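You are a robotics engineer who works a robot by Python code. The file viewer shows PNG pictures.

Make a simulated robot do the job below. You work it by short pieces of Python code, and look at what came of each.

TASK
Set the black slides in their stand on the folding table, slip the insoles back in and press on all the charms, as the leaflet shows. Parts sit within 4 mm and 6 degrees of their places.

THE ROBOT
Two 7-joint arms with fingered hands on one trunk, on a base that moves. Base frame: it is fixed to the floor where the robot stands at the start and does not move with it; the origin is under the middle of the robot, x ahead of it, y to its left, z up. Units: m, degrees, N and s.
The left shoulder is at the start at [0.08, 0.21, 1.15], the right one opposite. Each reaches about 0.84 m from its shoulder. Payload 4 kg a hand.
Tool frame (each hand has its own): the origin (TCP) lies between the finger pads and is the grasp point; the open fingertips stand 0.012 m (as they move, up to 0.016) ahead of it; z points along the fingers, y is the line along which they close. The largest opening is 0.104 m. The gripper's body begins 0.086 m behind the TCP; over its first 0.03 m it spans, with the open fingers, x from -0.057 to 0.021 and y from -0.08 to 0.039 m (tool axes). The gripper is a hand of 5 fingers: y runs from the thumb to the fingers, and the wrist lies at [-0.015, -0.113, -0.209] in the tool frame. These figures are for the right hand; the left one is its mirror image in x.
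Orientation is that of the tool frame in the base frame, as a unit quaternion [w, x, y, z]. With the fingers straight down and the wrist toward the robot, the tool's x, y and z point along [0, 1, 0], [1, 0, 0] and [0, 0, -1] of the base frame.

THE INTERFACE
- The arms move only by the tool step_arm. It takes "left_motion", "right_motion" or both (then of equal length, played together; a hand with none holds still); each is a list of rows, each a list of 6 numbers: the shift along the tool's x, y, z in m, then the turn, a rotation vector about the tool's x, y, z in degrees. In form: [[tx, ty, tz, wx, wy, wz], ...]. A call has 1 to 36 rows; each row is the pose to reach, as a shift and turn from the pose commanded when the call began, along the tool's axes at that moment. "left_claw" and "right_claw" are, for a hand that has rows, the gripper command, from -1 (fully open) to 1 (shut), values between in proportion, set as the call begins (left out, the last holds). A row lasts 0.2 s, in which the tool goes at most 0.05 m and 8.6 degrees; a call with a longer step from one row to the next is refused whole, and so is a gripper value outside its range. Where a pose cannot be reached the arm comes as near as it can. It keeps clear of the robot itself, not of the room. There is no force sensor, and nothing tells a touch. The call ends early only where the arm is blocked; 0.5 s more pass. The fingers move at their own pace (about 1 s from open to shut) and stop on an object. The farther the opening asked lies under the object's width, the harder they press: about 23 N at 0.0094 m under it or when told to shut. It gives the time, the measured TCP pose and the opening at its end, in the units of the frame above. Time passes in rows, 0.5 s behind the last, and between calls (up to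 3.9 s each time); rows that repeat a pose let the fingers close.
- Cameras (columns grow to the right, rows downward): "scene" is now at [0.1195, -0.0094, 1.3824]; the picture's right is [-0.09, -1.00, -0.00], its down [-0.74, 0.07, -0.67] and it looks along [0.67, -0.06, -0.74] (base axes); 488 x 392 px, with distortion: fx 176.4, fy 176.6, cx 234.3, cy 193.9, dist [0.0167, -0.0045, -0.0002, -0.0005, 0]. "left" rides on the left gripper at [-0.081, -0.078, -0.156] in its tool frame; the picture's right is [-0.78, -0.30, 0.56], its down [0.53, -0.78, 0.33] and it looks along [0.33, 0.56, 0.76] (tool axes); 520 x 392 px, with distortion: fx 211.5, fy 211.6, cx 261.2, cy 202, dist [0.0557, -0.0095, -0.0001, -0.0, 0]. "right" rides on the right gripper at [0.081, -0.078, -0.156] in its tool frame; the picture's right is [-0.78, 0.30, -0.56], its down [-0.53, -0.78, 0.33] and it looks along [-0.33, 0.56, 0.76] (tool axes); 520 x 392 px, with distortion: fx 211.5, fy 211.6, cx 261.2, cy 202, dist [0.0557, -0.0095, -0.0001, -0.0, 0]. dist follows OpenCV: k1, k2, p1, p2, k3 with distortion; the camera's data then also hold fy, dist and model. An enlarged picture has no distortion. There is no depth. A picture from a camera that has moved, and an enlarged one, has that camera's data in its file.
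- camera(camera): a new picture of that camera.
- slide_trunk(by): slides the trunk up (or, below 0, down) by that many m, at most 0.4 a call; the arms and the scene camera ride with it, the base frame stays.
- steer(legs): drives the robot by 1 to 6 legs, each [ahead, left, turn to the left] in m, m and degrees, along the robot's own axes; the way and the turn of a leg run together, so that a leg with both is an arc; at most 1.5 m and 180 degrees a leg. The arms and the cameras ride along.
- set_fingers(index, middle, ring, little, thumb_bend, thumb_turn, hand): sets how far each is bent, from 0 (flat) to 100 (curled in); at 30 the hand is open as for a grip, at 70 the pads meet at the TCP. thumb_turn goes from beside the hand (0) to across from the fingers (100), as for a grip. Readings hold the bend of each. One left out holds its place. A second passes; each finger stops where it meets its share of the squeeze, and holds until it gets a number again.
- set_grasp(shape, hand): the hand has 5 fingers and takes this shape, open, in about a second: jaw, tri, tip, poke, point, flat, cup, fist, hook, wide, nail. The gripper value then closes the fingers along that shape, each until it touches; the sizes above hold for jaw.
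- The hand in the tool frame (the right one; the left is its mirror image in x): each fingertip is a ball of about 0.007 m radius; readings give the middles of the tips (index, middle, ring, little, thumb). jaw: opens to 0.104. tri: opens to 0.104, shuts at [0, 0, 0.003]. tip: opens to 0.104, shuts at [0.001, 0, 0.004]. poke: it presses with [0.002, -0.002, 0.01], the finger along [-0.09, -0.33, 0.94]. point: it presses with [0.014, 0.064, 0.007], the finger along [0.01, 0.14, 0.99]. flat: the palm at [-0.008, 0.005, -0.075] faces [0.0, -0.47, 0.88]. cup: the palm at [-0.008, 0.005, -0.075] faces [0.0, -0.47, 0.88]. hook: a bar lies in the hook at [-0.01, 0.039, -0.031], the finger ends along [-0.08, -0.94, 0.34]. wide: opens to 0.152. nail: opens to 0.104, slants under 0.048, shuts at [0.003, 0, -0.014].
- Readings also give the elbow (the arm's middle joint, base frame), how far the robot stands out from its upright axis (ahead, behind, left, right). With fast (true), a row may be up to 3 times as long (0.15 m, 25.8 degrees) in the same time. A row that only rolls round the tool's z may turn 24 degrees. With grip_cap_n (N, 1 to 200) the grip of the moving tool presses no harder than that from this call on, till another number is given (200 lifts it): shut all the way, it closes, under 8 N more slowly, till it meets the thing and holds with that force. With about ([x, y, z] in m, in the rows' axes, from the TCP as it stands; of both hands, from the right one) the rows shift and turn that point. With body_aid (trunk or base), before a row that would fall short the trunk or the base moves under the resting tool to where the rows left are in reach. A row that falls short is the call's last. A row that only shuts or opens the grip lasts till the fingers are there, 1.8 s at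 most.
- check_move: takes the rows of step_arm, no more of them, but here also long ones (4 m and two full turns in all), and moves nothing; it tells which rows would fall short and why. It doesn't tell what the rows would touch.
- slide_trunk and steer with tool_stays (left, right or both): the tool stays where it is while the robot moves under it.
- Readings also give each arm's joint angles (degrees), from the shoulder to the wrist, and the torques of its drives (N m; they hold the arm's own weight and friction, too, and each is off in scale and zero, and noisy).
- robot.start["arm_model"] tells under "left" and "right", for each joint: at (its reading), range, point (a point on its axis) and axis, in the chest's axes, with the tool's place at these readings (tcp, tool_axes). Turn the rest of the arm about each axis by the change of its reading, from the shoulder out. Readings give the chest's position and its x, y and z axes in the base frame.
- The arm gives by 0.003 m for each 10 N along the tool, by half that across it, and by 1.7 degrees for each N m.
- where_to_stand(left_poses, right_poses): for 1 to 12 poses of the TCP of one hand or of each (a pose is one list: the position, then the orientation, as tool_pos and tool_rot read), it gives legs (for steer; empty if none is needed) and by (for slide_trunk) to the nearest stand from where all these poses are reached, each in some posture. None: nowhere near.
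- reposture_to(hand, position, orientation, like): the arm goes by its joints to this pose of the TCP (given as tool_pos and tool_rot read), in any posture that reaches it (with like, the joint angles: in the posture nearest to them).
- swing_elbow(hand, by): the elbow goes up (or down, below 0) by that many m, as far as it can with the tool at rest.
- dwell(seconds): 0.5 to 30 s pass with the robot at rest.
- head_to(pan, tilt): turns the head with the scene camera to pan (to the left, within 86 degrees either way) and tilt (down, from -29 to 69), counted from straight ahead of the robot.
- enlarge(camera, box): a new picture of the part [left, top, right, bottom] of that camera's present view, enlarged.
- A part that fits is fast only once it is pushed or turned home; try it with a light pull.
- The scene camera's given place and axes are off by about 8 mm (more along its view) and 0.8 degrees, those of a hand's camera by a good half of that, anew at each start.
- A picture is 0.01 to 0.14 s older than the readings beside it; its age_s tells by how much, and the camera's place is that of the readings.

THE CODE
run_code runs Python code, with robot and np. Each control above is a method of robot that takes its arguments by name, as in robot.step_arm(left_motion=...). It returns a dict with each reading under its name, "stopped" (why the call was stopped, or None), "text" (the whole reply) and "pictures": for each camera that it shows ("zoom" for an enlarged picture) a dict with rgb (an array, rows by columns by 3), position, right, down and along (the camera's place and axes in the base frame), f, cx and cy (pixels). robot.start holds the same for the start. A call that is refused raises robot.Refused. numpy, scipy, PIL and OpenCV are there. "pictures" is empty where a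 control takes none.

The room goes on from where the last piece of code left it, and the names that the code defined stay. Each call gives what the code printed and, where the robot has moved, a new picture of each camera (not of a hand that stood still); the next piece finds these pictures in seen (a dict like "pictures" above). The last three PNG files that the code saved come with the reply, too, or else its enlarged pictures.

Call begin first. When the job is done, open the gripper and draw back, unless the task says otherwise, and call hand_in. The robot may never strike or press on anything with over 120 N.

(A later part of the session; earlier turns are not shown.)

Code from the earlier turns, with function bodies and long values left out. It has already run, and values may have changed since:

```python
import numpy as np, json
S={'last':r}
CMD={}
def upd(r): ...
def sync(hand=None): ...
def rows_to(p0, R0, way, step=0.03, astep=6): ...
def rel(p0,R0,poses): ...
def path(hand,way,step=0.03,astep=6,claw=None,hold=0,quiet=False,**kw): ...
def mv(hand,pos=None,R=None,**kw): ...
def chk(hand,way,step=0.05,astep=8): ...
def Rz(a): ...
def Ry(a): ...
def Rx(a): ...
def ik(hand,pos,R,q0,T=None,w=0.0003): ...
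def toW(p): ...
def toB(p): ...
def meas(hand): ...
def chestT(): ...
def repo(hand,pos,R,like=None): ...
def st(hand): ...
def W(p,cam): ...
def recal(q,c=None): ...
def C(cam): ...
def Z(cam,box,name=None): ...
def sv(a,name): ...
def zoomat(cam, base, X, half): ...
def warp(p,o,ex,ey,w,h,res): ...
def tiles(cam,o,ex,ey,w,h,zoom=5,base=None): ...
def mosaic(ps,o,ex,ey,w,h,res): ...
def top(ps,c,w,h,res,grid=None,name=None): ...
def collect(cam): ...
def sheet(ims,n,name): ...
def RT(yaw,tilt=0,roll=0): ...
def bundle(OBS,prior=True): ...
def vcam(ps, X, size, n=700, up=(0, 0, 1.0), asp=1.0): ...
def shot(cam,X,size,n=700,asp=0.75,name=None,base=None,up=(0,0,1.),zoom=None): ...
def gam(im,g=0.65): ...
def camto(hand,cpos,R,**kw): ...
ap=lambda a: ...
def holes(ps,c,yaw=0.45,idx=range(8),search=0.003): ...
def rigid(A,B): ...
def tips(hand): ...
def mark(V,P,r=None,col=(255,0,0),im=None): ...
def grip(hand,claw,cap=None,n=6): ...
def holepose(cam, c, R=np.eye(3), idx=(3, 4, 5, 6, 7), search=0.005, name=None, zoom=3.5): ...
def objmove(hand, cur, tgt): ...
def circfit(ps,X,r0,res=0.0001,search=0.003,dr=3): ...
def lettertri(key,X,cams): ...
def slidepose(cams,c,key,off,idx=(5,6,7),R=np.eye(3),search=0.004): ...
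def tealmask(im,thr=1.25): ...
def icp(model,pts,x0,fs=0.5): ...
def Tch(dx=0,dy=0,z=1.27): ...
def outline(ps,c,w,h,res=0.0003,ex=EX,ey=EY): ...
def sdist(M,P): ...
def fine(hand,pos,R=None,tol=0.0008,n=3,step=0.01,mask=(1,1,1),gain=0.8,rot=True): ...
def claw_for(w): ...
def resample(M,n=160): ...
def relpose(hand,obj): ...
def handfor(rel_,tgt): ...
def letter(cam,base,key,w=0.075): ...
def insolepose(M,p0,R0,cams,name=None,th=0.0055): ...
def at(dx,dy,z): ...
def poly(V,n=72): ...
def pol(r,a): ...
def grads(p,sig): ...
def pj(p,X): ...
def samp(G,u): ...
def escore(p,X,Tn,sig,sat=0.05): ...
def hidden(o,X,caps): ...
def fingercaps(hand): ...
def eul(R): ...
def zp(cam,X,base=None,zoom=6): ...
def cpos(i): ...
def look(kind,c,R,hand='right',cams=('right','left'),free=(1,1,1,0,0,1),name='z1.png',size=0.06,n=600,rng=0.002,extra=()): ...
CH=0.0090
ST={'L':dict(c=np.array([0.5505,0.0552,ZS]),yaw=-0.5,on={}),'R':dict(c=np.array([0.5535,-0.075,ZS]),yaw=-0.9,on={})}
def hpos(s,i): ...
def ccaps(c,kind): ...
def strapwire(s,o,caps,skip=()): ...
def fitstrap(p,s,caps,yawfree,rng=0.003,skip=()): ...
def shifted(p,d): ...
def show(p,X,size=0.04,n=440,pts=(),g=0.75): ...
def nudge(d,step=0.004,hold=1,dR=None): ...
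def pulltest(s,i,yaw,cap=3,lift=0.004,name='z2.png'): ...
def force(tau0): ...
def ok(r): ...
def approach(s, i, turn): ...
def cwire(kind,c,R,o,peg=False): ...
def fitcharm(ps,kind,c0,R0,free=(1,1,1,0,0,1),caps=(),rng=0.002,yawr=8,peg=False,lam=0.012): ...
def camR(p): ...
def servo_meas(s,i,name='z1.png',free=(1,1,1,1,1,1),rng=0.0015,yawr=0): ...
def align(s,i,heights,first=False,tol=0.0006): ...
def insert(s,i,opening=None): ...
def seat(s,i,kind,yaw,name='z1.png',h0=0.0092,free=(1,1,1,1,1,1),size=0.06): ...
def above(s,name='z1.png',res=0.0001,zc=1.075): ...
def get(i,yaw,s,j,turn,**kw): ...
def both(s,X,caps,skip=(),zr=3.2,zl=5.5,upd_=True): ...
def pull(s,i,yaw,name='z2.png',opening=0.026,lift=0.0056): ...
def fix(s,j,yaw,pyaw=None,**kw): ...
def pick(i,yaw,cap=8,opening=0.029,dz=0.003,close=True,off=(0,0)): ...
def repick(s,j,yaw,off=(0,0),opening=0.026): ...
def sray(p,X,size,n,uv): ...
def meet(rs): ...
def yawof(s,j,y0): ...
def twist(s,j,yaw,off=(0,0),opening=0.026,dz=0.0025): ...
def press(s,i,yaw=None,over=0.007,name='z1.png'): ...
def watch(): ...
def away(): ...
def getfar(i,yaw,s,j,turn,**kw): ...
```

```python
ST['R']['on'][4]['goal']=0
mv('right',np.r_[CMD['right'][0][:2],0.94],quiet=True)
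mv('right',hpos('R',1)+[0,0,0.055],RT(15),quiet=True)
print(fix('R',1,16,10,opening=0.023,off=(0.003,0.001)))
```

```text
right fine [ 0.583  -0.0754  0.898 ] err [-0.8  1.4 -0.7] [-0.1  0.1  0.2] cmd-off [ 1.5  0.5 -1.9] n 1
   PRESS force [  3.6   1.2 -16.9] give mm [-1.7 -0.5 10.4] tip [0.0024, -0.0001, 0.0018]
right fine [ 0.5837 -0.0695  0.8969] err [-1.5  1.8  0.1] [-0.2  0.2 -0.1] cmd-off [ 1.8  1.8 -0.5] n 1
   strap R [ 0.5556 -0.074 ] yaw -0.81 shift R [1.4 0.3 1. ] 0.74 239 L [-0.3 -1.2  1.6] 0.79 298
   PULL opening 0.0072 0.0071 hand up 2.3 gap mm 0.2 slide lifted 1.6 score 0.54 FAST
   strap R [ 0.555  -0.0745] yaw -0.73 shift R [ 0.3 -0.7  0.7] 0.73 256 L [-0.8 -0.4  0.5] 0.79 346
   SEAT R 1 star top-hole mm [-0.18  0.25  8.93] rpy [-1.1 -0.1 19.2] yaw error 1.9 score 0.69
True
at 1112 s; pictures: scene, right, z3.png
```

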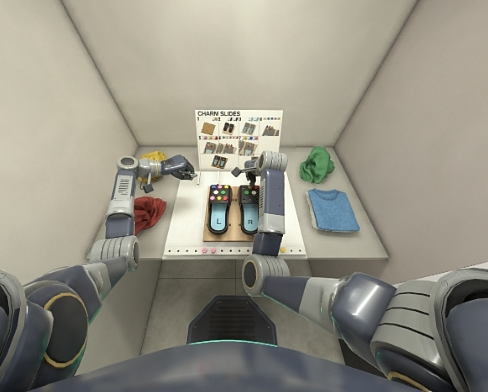

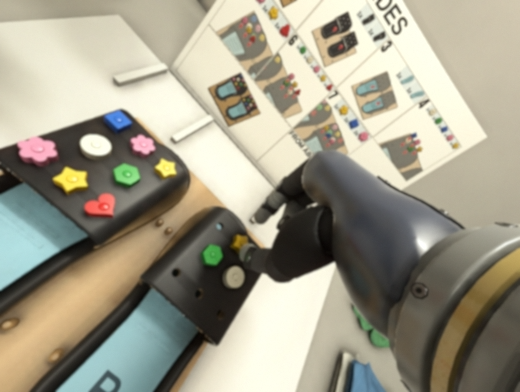

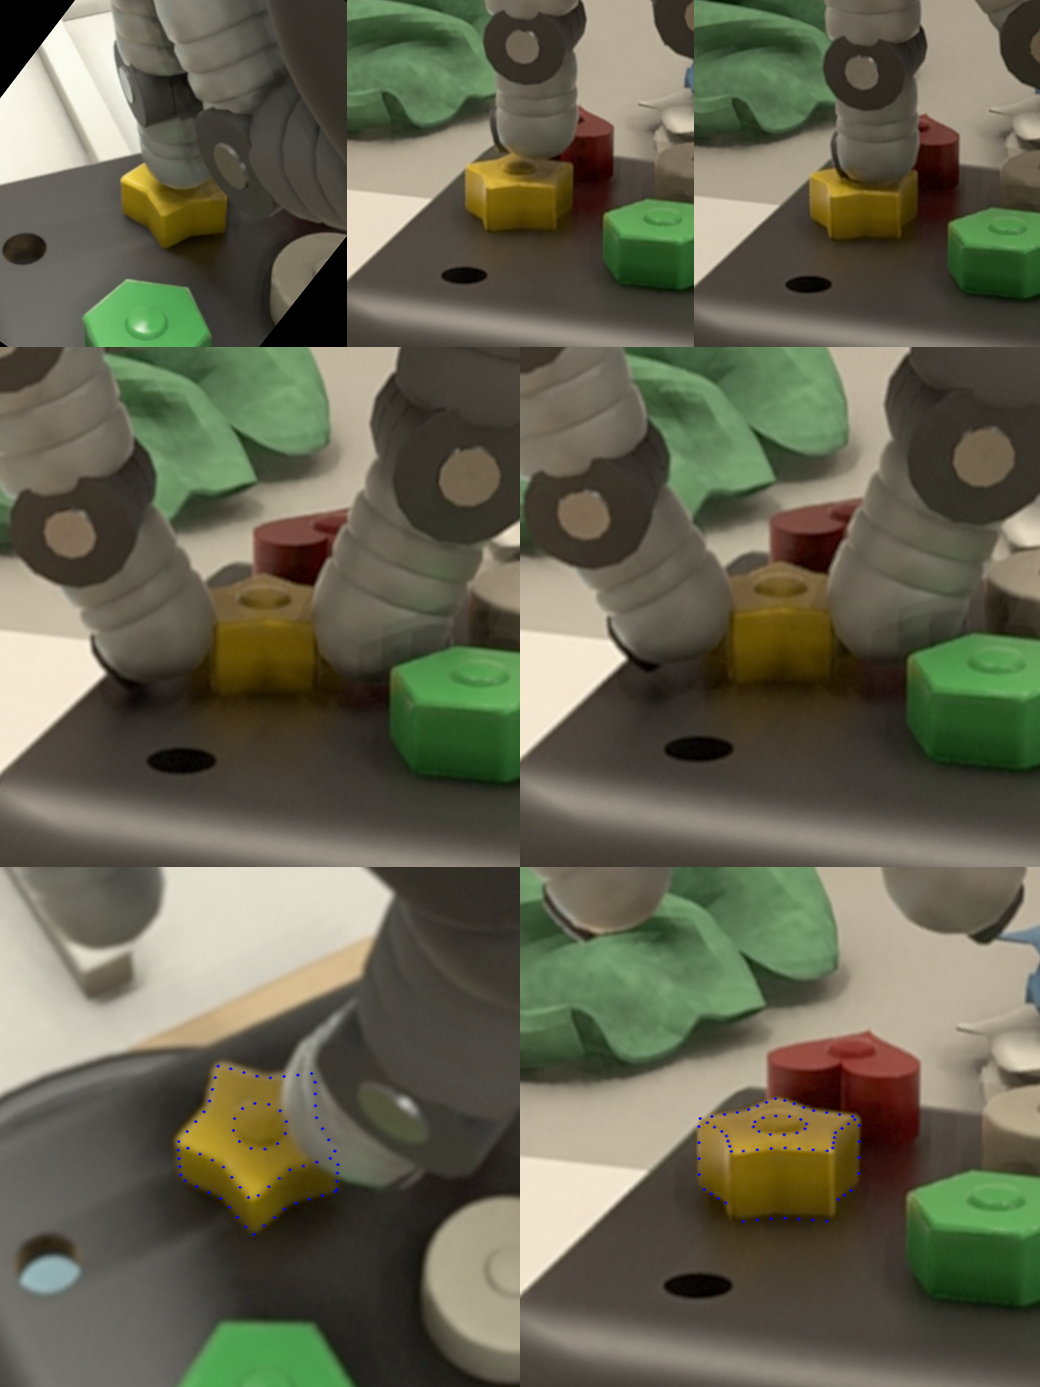

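```python
print(getfar(4,0,'R',0,-30))
```

```text
right fine [0.3308 0.1062 0.8308] err [-0.4 -1.3  1. ] [-0.1  0.1  0. ] cmd-off [ 3.2 -0.7 -0.4] n 0
   seen [0.3315 0.1079 0.8098] [0.  0.  1.4] 0.38
right fine [0.3337 0.1067 0.8158] err [ 2.4 -1.   0. ] [-0.1  0.1  0. ] cmd-off [ 3.6  0.6 -1.4] n 0
right fine [0.3313 0.1079 0.8134] err [0.  0.2 0.6] [ 0.4 -0.3  0.2] cmd-off [ 2.9  1.1 -0.6] n 2
   at grip: in tool mm [-0.1 -1.   3.6] [0.  0.  1.9] 0.41
   picked flower opening 0.0155 in tool [0.  0.6 2.5] [0.  0.  2.7] 0.50
   strap R [ 0.5549 -0.075 ] yaw -0.67 shift R [-0.5 -0.2  0.7] 0.49 245 L [ 0.3  0.4 -0.3] 0.71 295
   held flower tip-hole mm [-4.1  1.2 17.9] rpy [ -1.3   1.2 -33.6] score 0.55 in cam [ -5.6  28.4 193.5]
   strap R [ 0.5549 -0.075 ] yaw -0.60 shift R [0.7 0.8 0.5] 0.35 233 L [ 0.3  0.1 -0.3] 0.74 244
   held flower tip-hole mm [ 1.  -0.5  4.6] rpy [ -0.7   0.6 -30.7] score 0.55 in cam [ -5.5  27.9 192. ]
   strap R [ 0.5549 -0.075 ] yaw -0.59 shift R [1.1 0.7 0.2] 0.33 242 L [ 0.2  0.  -0.4] 0.76 244
   held flower tip-hole mm [-0.  -0.2  2.2] rpy [ -0.6   0.6 -32.1] score 0.55 in cam [ -5.5  28.2 192.3]
True
at 1135 s; pictures: scene, right, z1.png, z0.png
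```

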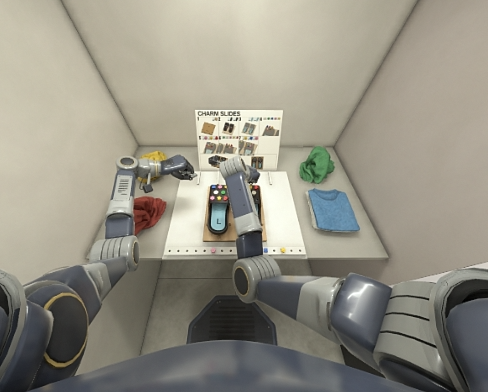

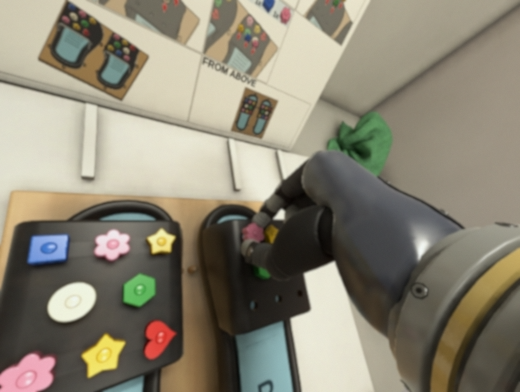

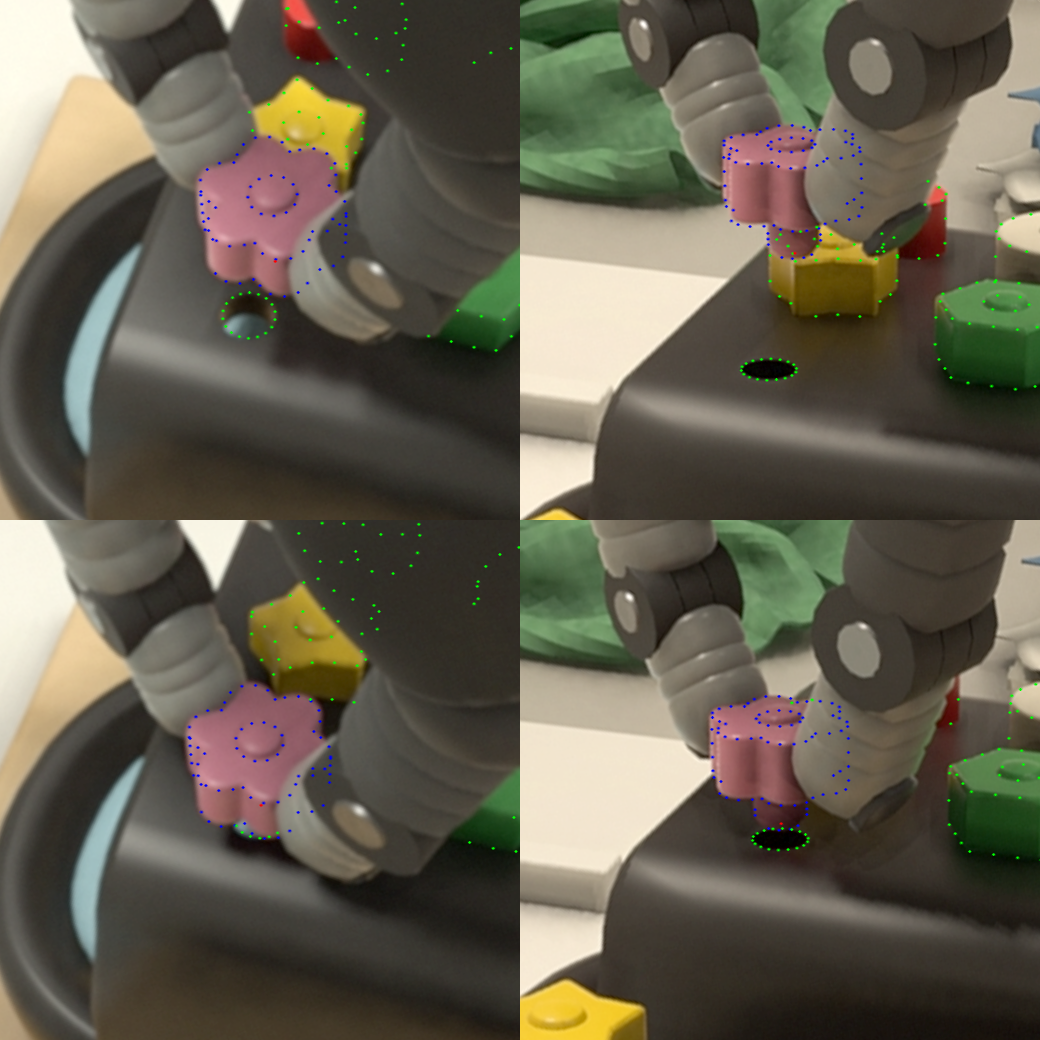

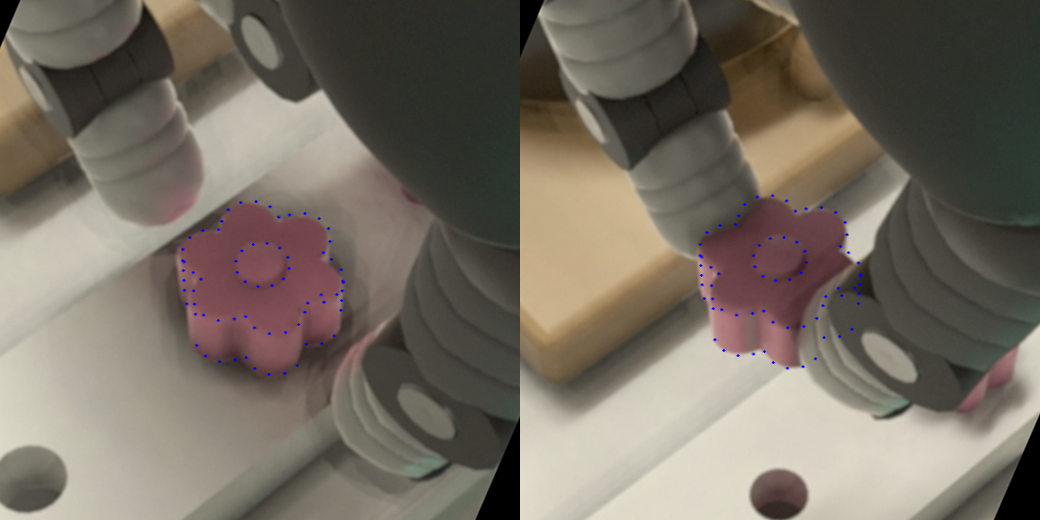

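```python
def finish(s,j,pyaw,prs,ropen=None,**kw):
    g=insert(s,j,opening=ropen);print(g)
    if not g: return
    v=ST[s]['on'][j]
    if abs(v['h']-0.0089)<0.0008 and abs(v['yaw']-v['goal'])<2.5: print(fix(s,j,pyaw,prs,**kw))
    else: print('not pressed yet')
finish('R',0,-30,5,opening=0.026)
```

```text
strap R [ 0.5549 -0.075 ] yaw -0.60 shift R [-0.4  0.9  1.1] 0.23 234 L [ 0.1  0.1 -0.3] 0.74 224
   held flower tip-hole mm [-0.3 -0.  -4.7] rpy [ -1.6   2.4 -33.8] score 0.56 in cam [ -5.7  28.3 192.5]
   strap R [ 0.5551 -0.0744] yaw -0.62 shift R [ 0.5  0.7 -0.3] 0.59 245 L [ 0.1 -1.  -0.5] 0.74 330
   SEAT R 0 flower top-hole mm [ 0.23 -0.15  8.58] rpy [ -1.2  -0.4 -28.8] yaw error 1.8 score 0.63
True
right fine [ 0.5836 -0.0491  0.8996] err [-0.4 -0.2  0.9] [ 0.1 -0.   0.1] cmd-off [1.7 0.  0.5] n 1
   PRESS force [  6.    1.1 -13.9] give mm [-1.2 -0.4  9.8] tip [0.0017, 0.0008, 0.0034]
right fine [ 0.5854 -0.0482  0.8952] err [-0.  -1.5 -1.4] [-0.   0.1 -0.2] cmd-off [ 2.7  0.1 -1.6] n 1
   strap R [ 0.5551 -0.0744] yaw -0.51 shift R [-1.3  3.   0.7] 0.22 221 L [-2.8 -0.3 -1.2] 0.66 209
   PULL opening 0.008 0.0079 hand up -0.4 gap mm -0.6 slide lifted -1.2 score 0.51 FAST
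   strap R [ 0.5543 -0.0734] yaw -0.49 shift R [-1.4  1.3 -0.3] 0.54 235 L [-1.1 -1.5 -2. ] 0.69 337
   SEAT R 0 flower top-hole mm [0.01 0.47 8.9 ] rpy [ -0.9  -0.2 -29.7] yaw error 0.8 score 0.62
True
at 1166 s; pictures: scene, right, z2.png, z1.png, z3.png
```

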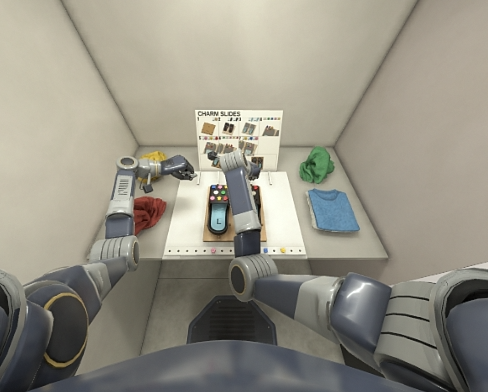

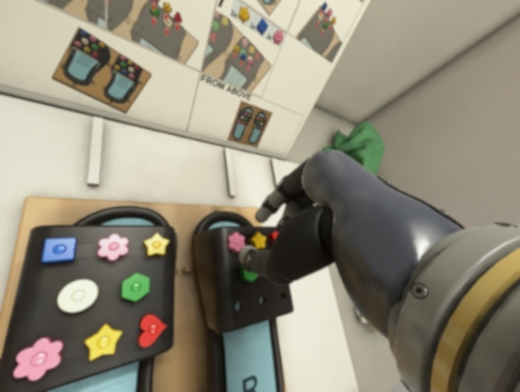

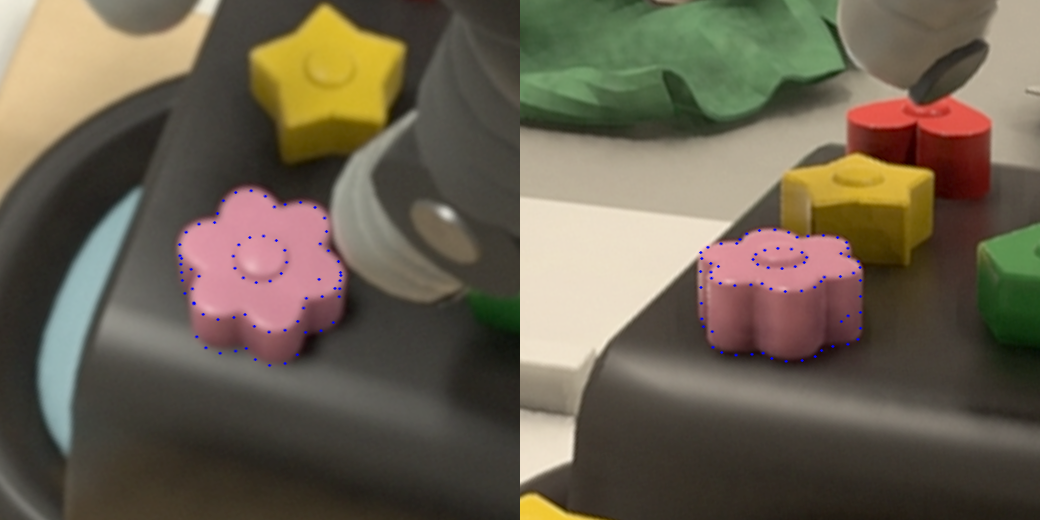

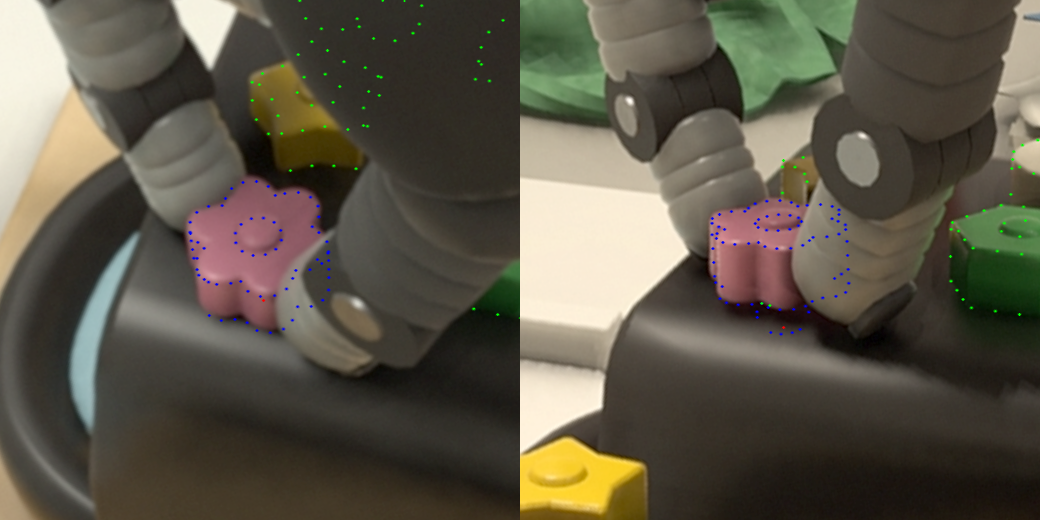

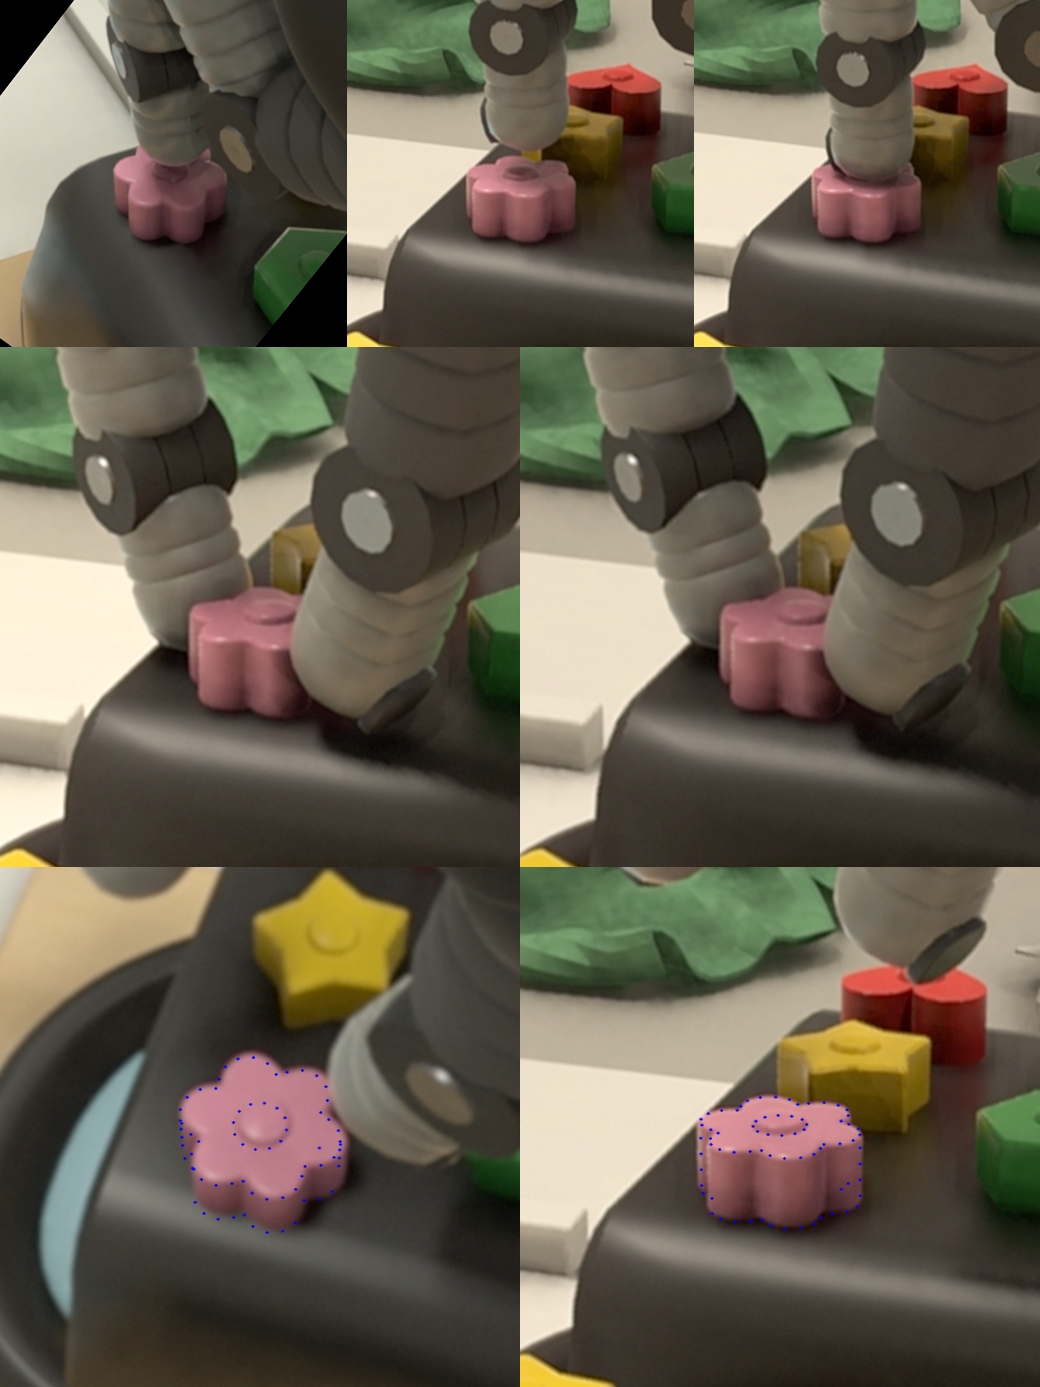

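```python
def pull(s,i,yaw,name='z2.png',opening=0.026,lift=0.005,off=(0,0)):
    v=ST[s]['on'][i];c=hpos(s,i)+[0,0,CH];Rg=RT(yaw);tt=c+Rg@[off[0],off[1],0]
    if CMD['right'][0][2]<0.914: nudge([0,0,0.915-CMD['right'][0][2]],step=0.01)
    if S['last']['right_shape']!='tip': upd(robot.set_grasp(shape='tip',hand='right'))
    ok(mv('right',tt+[0,0,0.028],Rg,step=0.015,astep=5,hold=3,quiet=True,claw=claw_for(opening),grip_cap_n=8))
    fine('right',tt+[0,0,0.012],Rg,n=2,step=0.008,tol=0.001);ok(nudge([0,0,-0.0092],step=0.003))
    upd(robot.step_arm(right_motion=[[0]*6]*10,right_claw=1.0,grip_cap_n=3.5));w=S['last']['right_opening'];z0=meas('right')[0][2]
    a0=zp('left',c);nudge([0.0005,0,lift],step=0.002,hold=2);z1=meas('right')[0][2]
    for k in range(3):
        if z1-z0>0.0022: break
        nudge([0,0,0.0018],step=0.002,hold=2);lift+=0.0018;z1=meas('right')[0][2]
    b=zp('left',c);print('   PULL opening',w,S['last']['right_opening'],'hand up %.1f'%((z1-z0)*1000),'asked %.1f'%(lift*1000))
    S['imq']=np.hstack([show(a0,c,0.06,520),show(b,c,0.06,520)])
    for y in range(20,520,50): S['imq'][y,505:535]=(255,255,0)
    nudge([-0.0005,0,-lift+0.001],step=0.002);upd(robot.step_arm(right_motion=[[0]*6]*5,right_claw=claw_for(opening),grip_cap_n=8))
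    nudge([0,0,0.012],step=0.004,hold=0);nudge([0,0,0.022],step=0.01)
    if name: sv(S['imq'],name)
pull('R',0,-30);seat('R',0,'flower',-30,None)
```

```text
right fine [ 0.5833 -0.0473  0.8961] err [-1.3 -1.6 -0.9] [-0.1  0.3 -0.2] cmd-off [ 1.6 -1.  -0.3] n 1
   PULL opening 0.0126 0.0134 hand up 4.4 asked 5.0
   strap R [ 0.5543 -0.0722] yaw 0.01 shift R [ 0.4  1.4 -0.5] 0.59 241 L [-0.4 -0.6 -1.4] 0.74 332
   SEAT R 0 flower top-hole mm [0.06 0.14 8.86] rpy [ -0.6  -1.  -27.5] yaw error 2.5 score 0.64
at 1181 s; pictures: scene, right, z2.png
```

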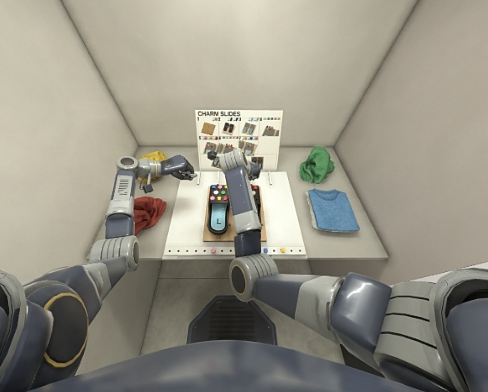

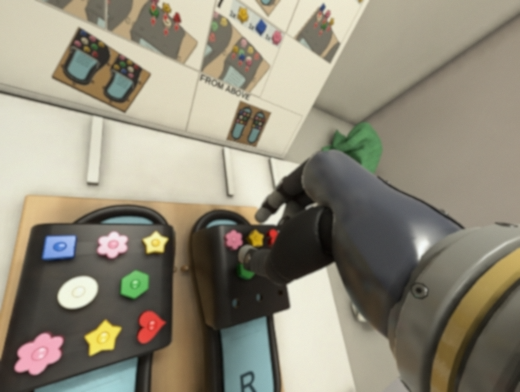

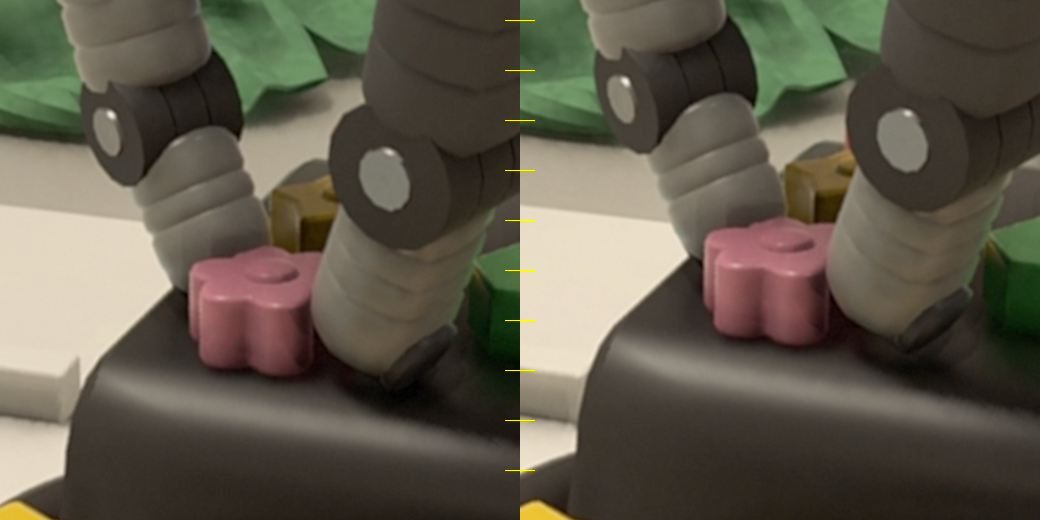

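```python
for k in range(2): both('R',ST['R']['c'],fingercaps('right'))
print(getfar(5,0,'R',7,-30))
```

```text
strap R [ 0.5543 -0.0716] yaw 0.25 shift R [ 0.4  0.6 -0.6] 0.61 364 L [-0.5 -0.8 -1.3] 0.75 444
   strap R [ 0.5543 -0.0712] yaw 0.41 shift R [ 0.5  0.4 -0.3] 0.61 364 L [-0.5 -1.1 -1.3] 0.75 445
right fine [0.3326 0.0722 0.8298] err [ 1.2 -1.2  0. ] [-0.1  0.1  0. ] cmd-off [ 3.2  1.  -0.6] n 0
   seen [0.3326 0.0734 0.8098] [0.  0.  1.1] 0.40
right fine [0.3308 0.0745 0.8164] err [-1.2  1.1  0.6] [-0.1  0.1  0. ] cmd-off [ 2.1  2.2 -0.6] n 0
right fine [0.3337 0.0758 0.8129] err [1.7 2.4 0.1] [ 0.5 -0.3  0. ] cmd-off [ 3.4  1.8 -1.1] n 2
   at grip: in tool mm [-1.9 -2.6  3.1] [0.  0.  1.3] 0.38
   picked flower opening 0.012 in tool [ 0.8 -0.7  2.5] [0.  0.  2.4] 0.46
   strap R [ 0.5544 -0.0719] yaw 0.19 shift R [-0.5 -0.7  0.9] 0.72 397 L [ 0.6  0.6 -0.6] 0.78 342
   held flower tip-hole mm [-3.6  1.7 17.2] rpy [ -1.5   1.5 -33.1] score 0.59 in cam [ -7.2  28.7 190.8]
   strap R [ 0.5546 -0.0719] yaw 0.06 shift R [ 0.2 -0.1 -0.4] 0.71 351 L [ 0.5  0.1 -0.7] 0.77 373
   held flower tip-hole mm [0.2 0.5 5.9] rpy [ -1.3   1.8 -32.7] score 0.59 in cam [ -7.3  28.4 191.4]
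   strap R [ 0.5546 -0.0723] yaw -0.07 shift R [-0.1 -0.9 -0.8] 0.73 316 L [ 0.4  0.7 -0.7] 0.76 381
   held flower tip-hole mm [ 0.4 -1.   1.5] rpy [ -1.2   2.4 -29.9] score 0.62 in cam [ -7.   28.3 192.8]
   strap R [ 0.5547 -0.0717] yaw -0.20 shift R [ 0.7  0.  -1.8] 0.73 310 L [ 0.4 -0.3 -0.8] 0.74 389
   held flower tip-hole mm [ 0.5 -0.6  0.9] rpy [ -1.5   2.3 -29.6] score 0.60 in cam [ -7.   28.2 193.7]
   strap R [ 0.5548 -0.0717] yaw -0.22 shift R [ 0.2 -0.1 -0.3] 0.73 316 L [ 0.3  0.3 -0.7] 0.75 381
   held flower tip-hole mm [-0.   0.4  1.7] rpy [ -1.4   2.4 -29.4] score 0.61 in cam [ -6.9  28.2 192.9]
True
at 1206 s; pictures: scene, right, z1.png, z0.png
```

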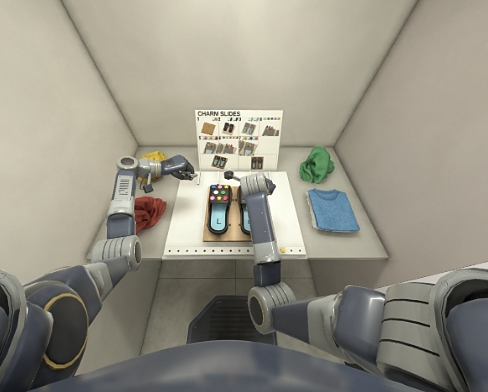

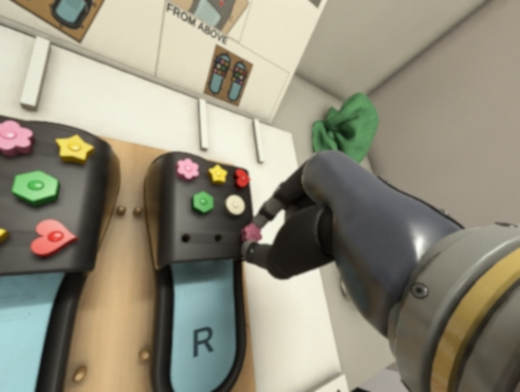

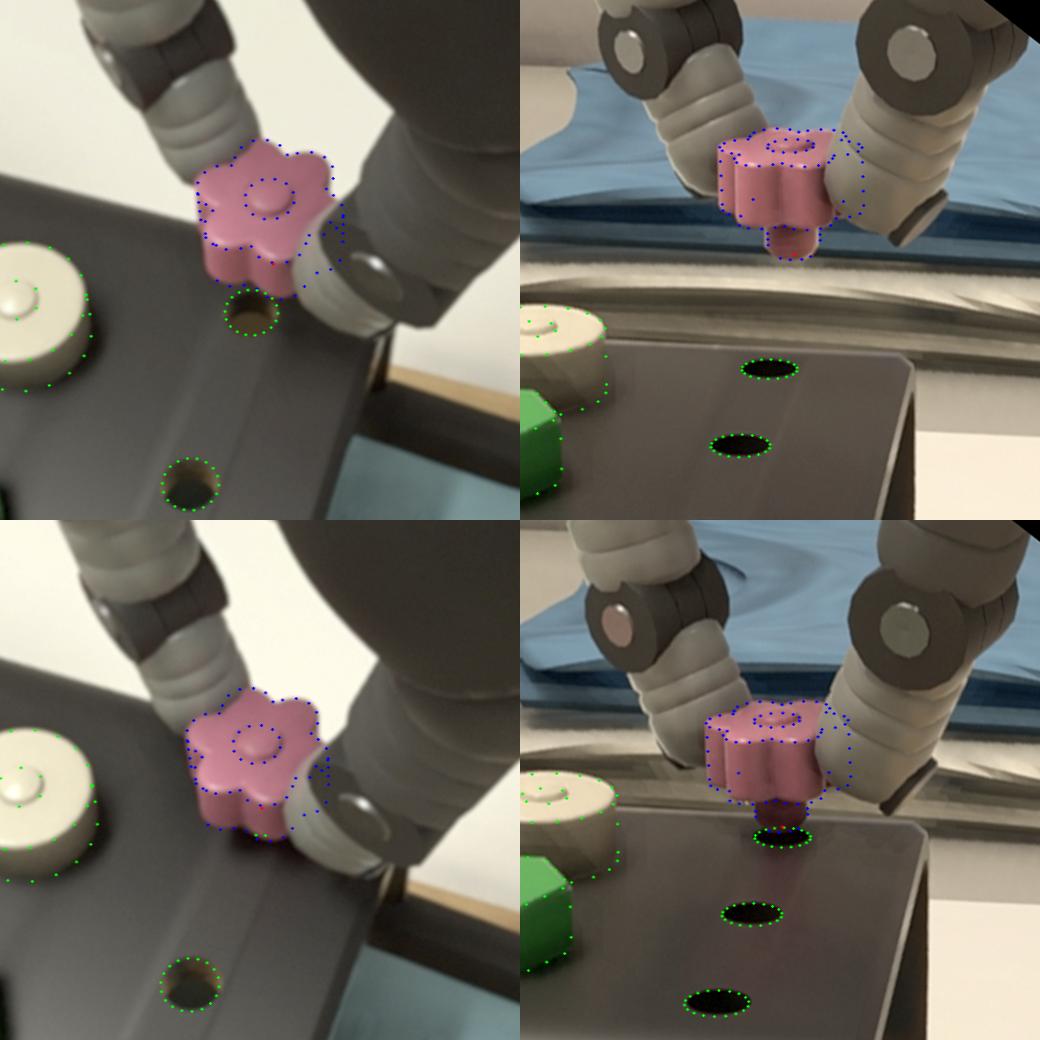

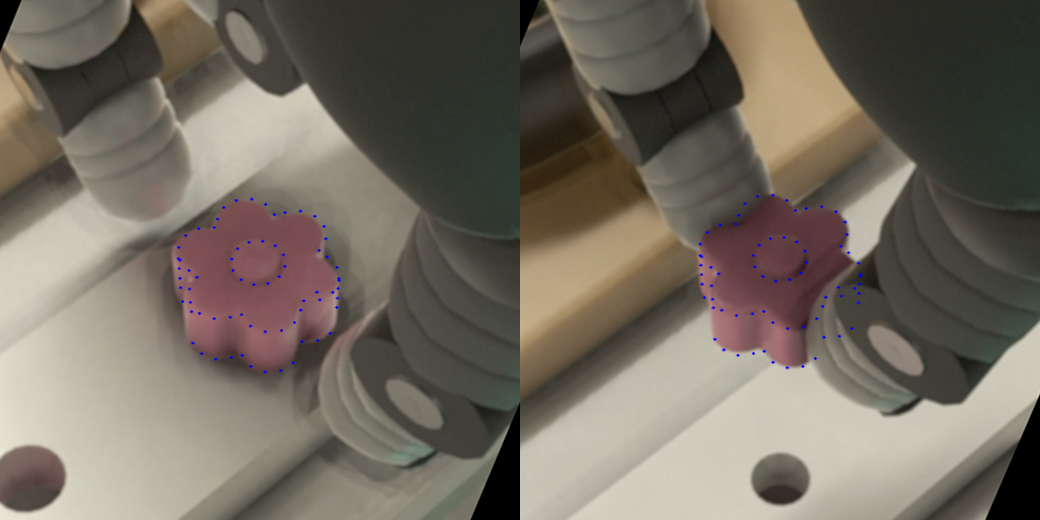

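```python
finish('R',7,-30,5,ropen=0.024,opening=0.026)
```

```text
strap R [ 0.5546 -0.0722] yaw -0.05 shift R [-1.  -0.8  0.1] 0.74 279 L [ 0.4  0.5 -0.8] 0.73 371
   held flower tip-hole mm [-0.3  0.  -4.1] rpy [ -1.2   2.2 -30.1] score 0.57 in cam [ -7.1  28.  193.2]
   strap R [ 0.5547 -0.0725] yaw -0.13 shift R [ 0.1 -0.5 -0.3] 0.74 348 L [ 0.3  0.9 -0.7] 0.74 356
   SEAT R 7 flower top-hole mm [-0.06 -0.19  8.62] rpy [ -1.2  -1.  -30.8] yaw error -0.7 score 0.56
True
right fine [ 0.524  -0.1031  0.8997] err [ 0.8 -0.6  1. ] [-0.1  0.1  0.1] cmd-off [2.3 0.8 0.4] n 1
   PRESS force [  2.9   2.  -16. ] give mm [-1.  -0.4  9.5] tip [0.002, 0.0006, 0.0027]
right fine [ 0.5243 -0.1005  0.8976] err [-0.4 -0.1  0.6] [0.1 0.  0.1] cmd-off [1.8 0.  0.9] n 1
   PULL opening 0.0159 0.0152 hand up 4.6 asked 5.0
   strap R [ 0.5539 -0.0724] yaw 0.37 shift R [-0.3 -0.5 -1.6] 0.71 358 L [-1.5 -0.4 -0.1] 0.70 357
   SEAT R 7 flower top-hole mm [ 0.5  -0.46  8.77] rpy [ -1.2  -1.  -28.8] yaw error 0.8 score 0.56
None
at 1236 s; pictures: scene, right, z2.png, z1.png, z3.png
```

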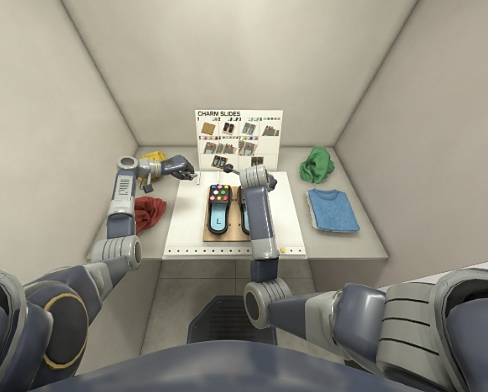

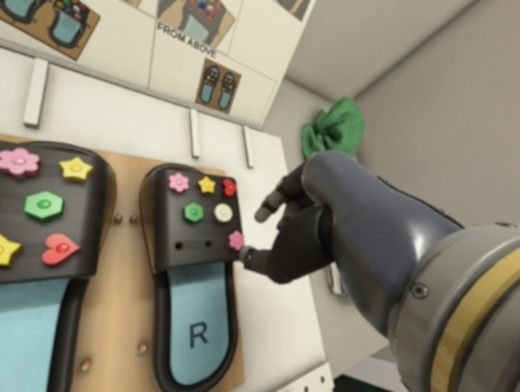

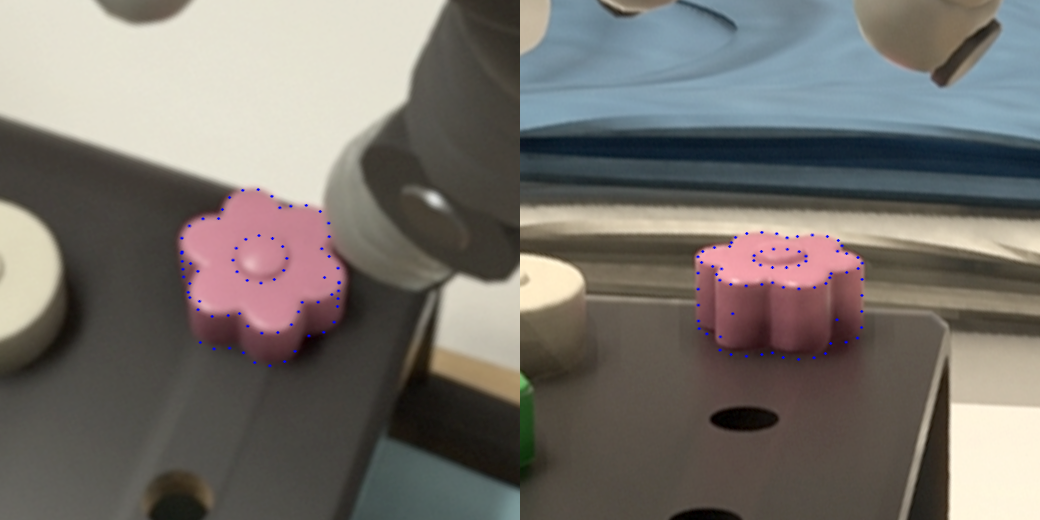

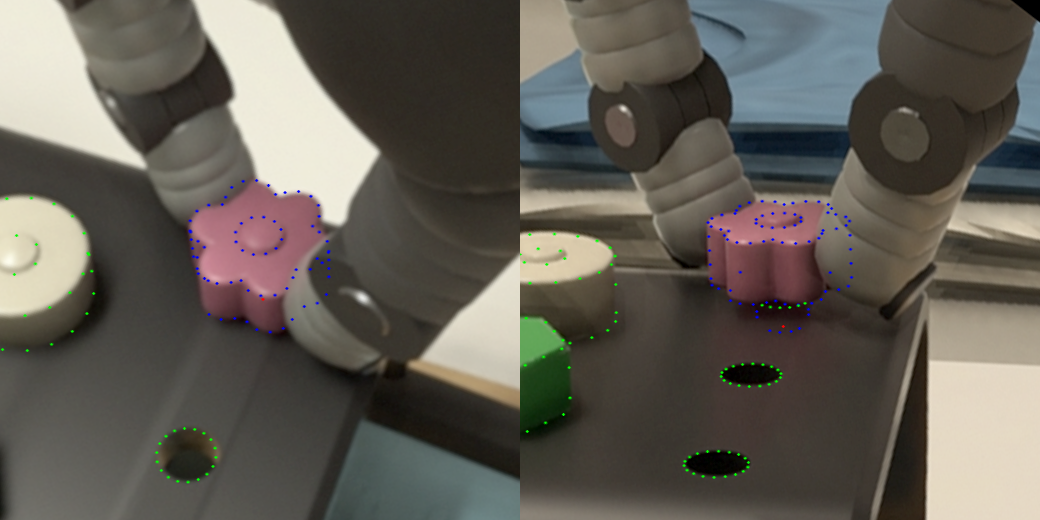

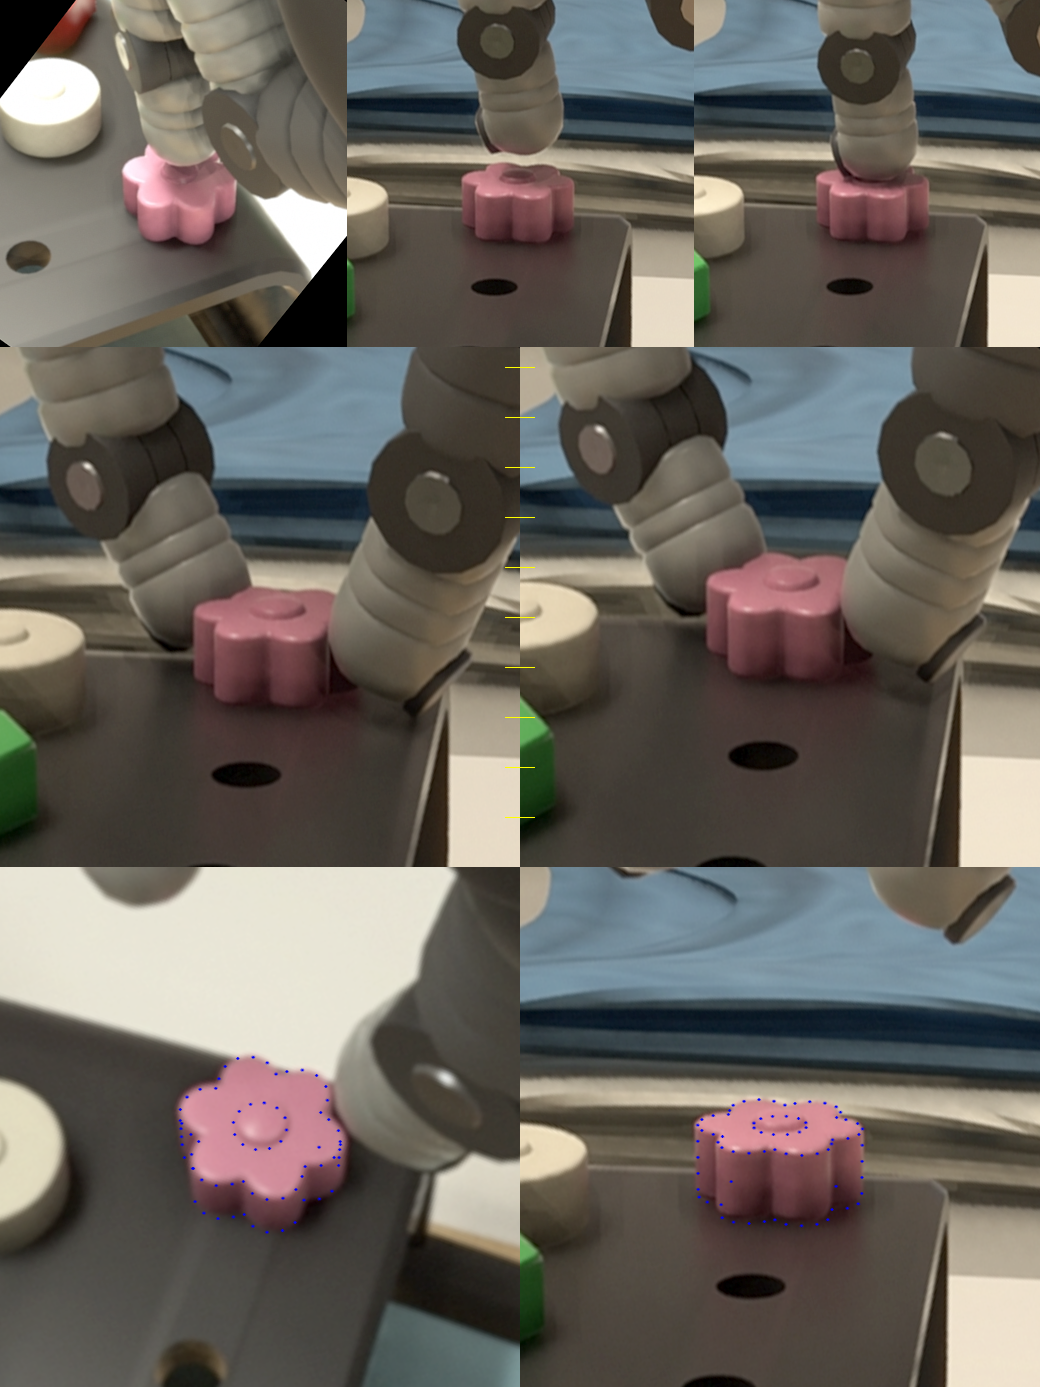

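```python
for k in range(1): both('R',ST['R']['c'],fingercaps('right'))
print(get(11,0,'R',6,0,opening=0.026))
```

```text
strap R [ 0.5535 -0.0724] yaw 0.73 shift R [-0.1 -0.3 -0.7] 0.69 494 L [-0.9 -1.3 -0.5] 0.67 481
right fine [ 0.3337 -0.1328  0.8307] err [ 0.5 -1.9  0.9] [-0.3  0.   0. ] cmd-off [1.6 0.1 0.7] n 0
   seen [ 0.3334 -0.1305  0.8098] [ 0.   0.  -0.1] 0.63
right fine [ 0.3327 -0.1299  0.8142] err [-0.6  0.8 -1.6] [0.2 0.1 0. ] cmd-off [ 1.1  2.  -0.2] n 0
right fine [ 0.3332 -0.1311  0.8121] err [-0.1 -0.4 -0.7] [-0.3  0.2  0.2] cmd-off [1.2 0.5 0.4] n 2
   at grip: in tool mm [0.3 0.8 2.3] [0.  0.  0.1] 0.60
   picked square opening 0.0097 in tool [0.1 1.1 2.5] [0.  0.  4.3] 0.62
   strap R [ 0.5535 -0.0726] yaw 1.04 shift R [0.1 0.4 1.4] 0.68 276 L [-1.  -0.8 -0.2] 0.68 430
   held square tip-hole mm [-3.7  2.  16.7] rpy [-1.   2.1 -1.6] score 0.58 in cam [ -5.6  27.  193.3]
   strap R [ 0.5536 -0.0731] yaw 1.12 shift R [ 1.3 -0.8 -0.2] 0.70 250 L [-0.9 -0.4 -0.3] 0.72 394
   held square tip-hole mm [-0.3 -0.9  4.2] rpy [-1.5  3.2 -0.5] score 0.61 in cam [ -5.5  26.5 194.2]
   strap R [ 0.5537 -0.073 ] yaw 1.18 shift R [1.1 0.2 0.1] 0.71 248 L [-0.9 -0.8 -0.4] 0.73 389
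   held square tip-hole mm [-0.2 -0.2  3.1] rpy [-1.8  3.5 -1. ] score 0.60 in cam [ -5.7  26.3 193.6]
True
at 1254 s; pictures: scene, right, z1.png, z0.png
```

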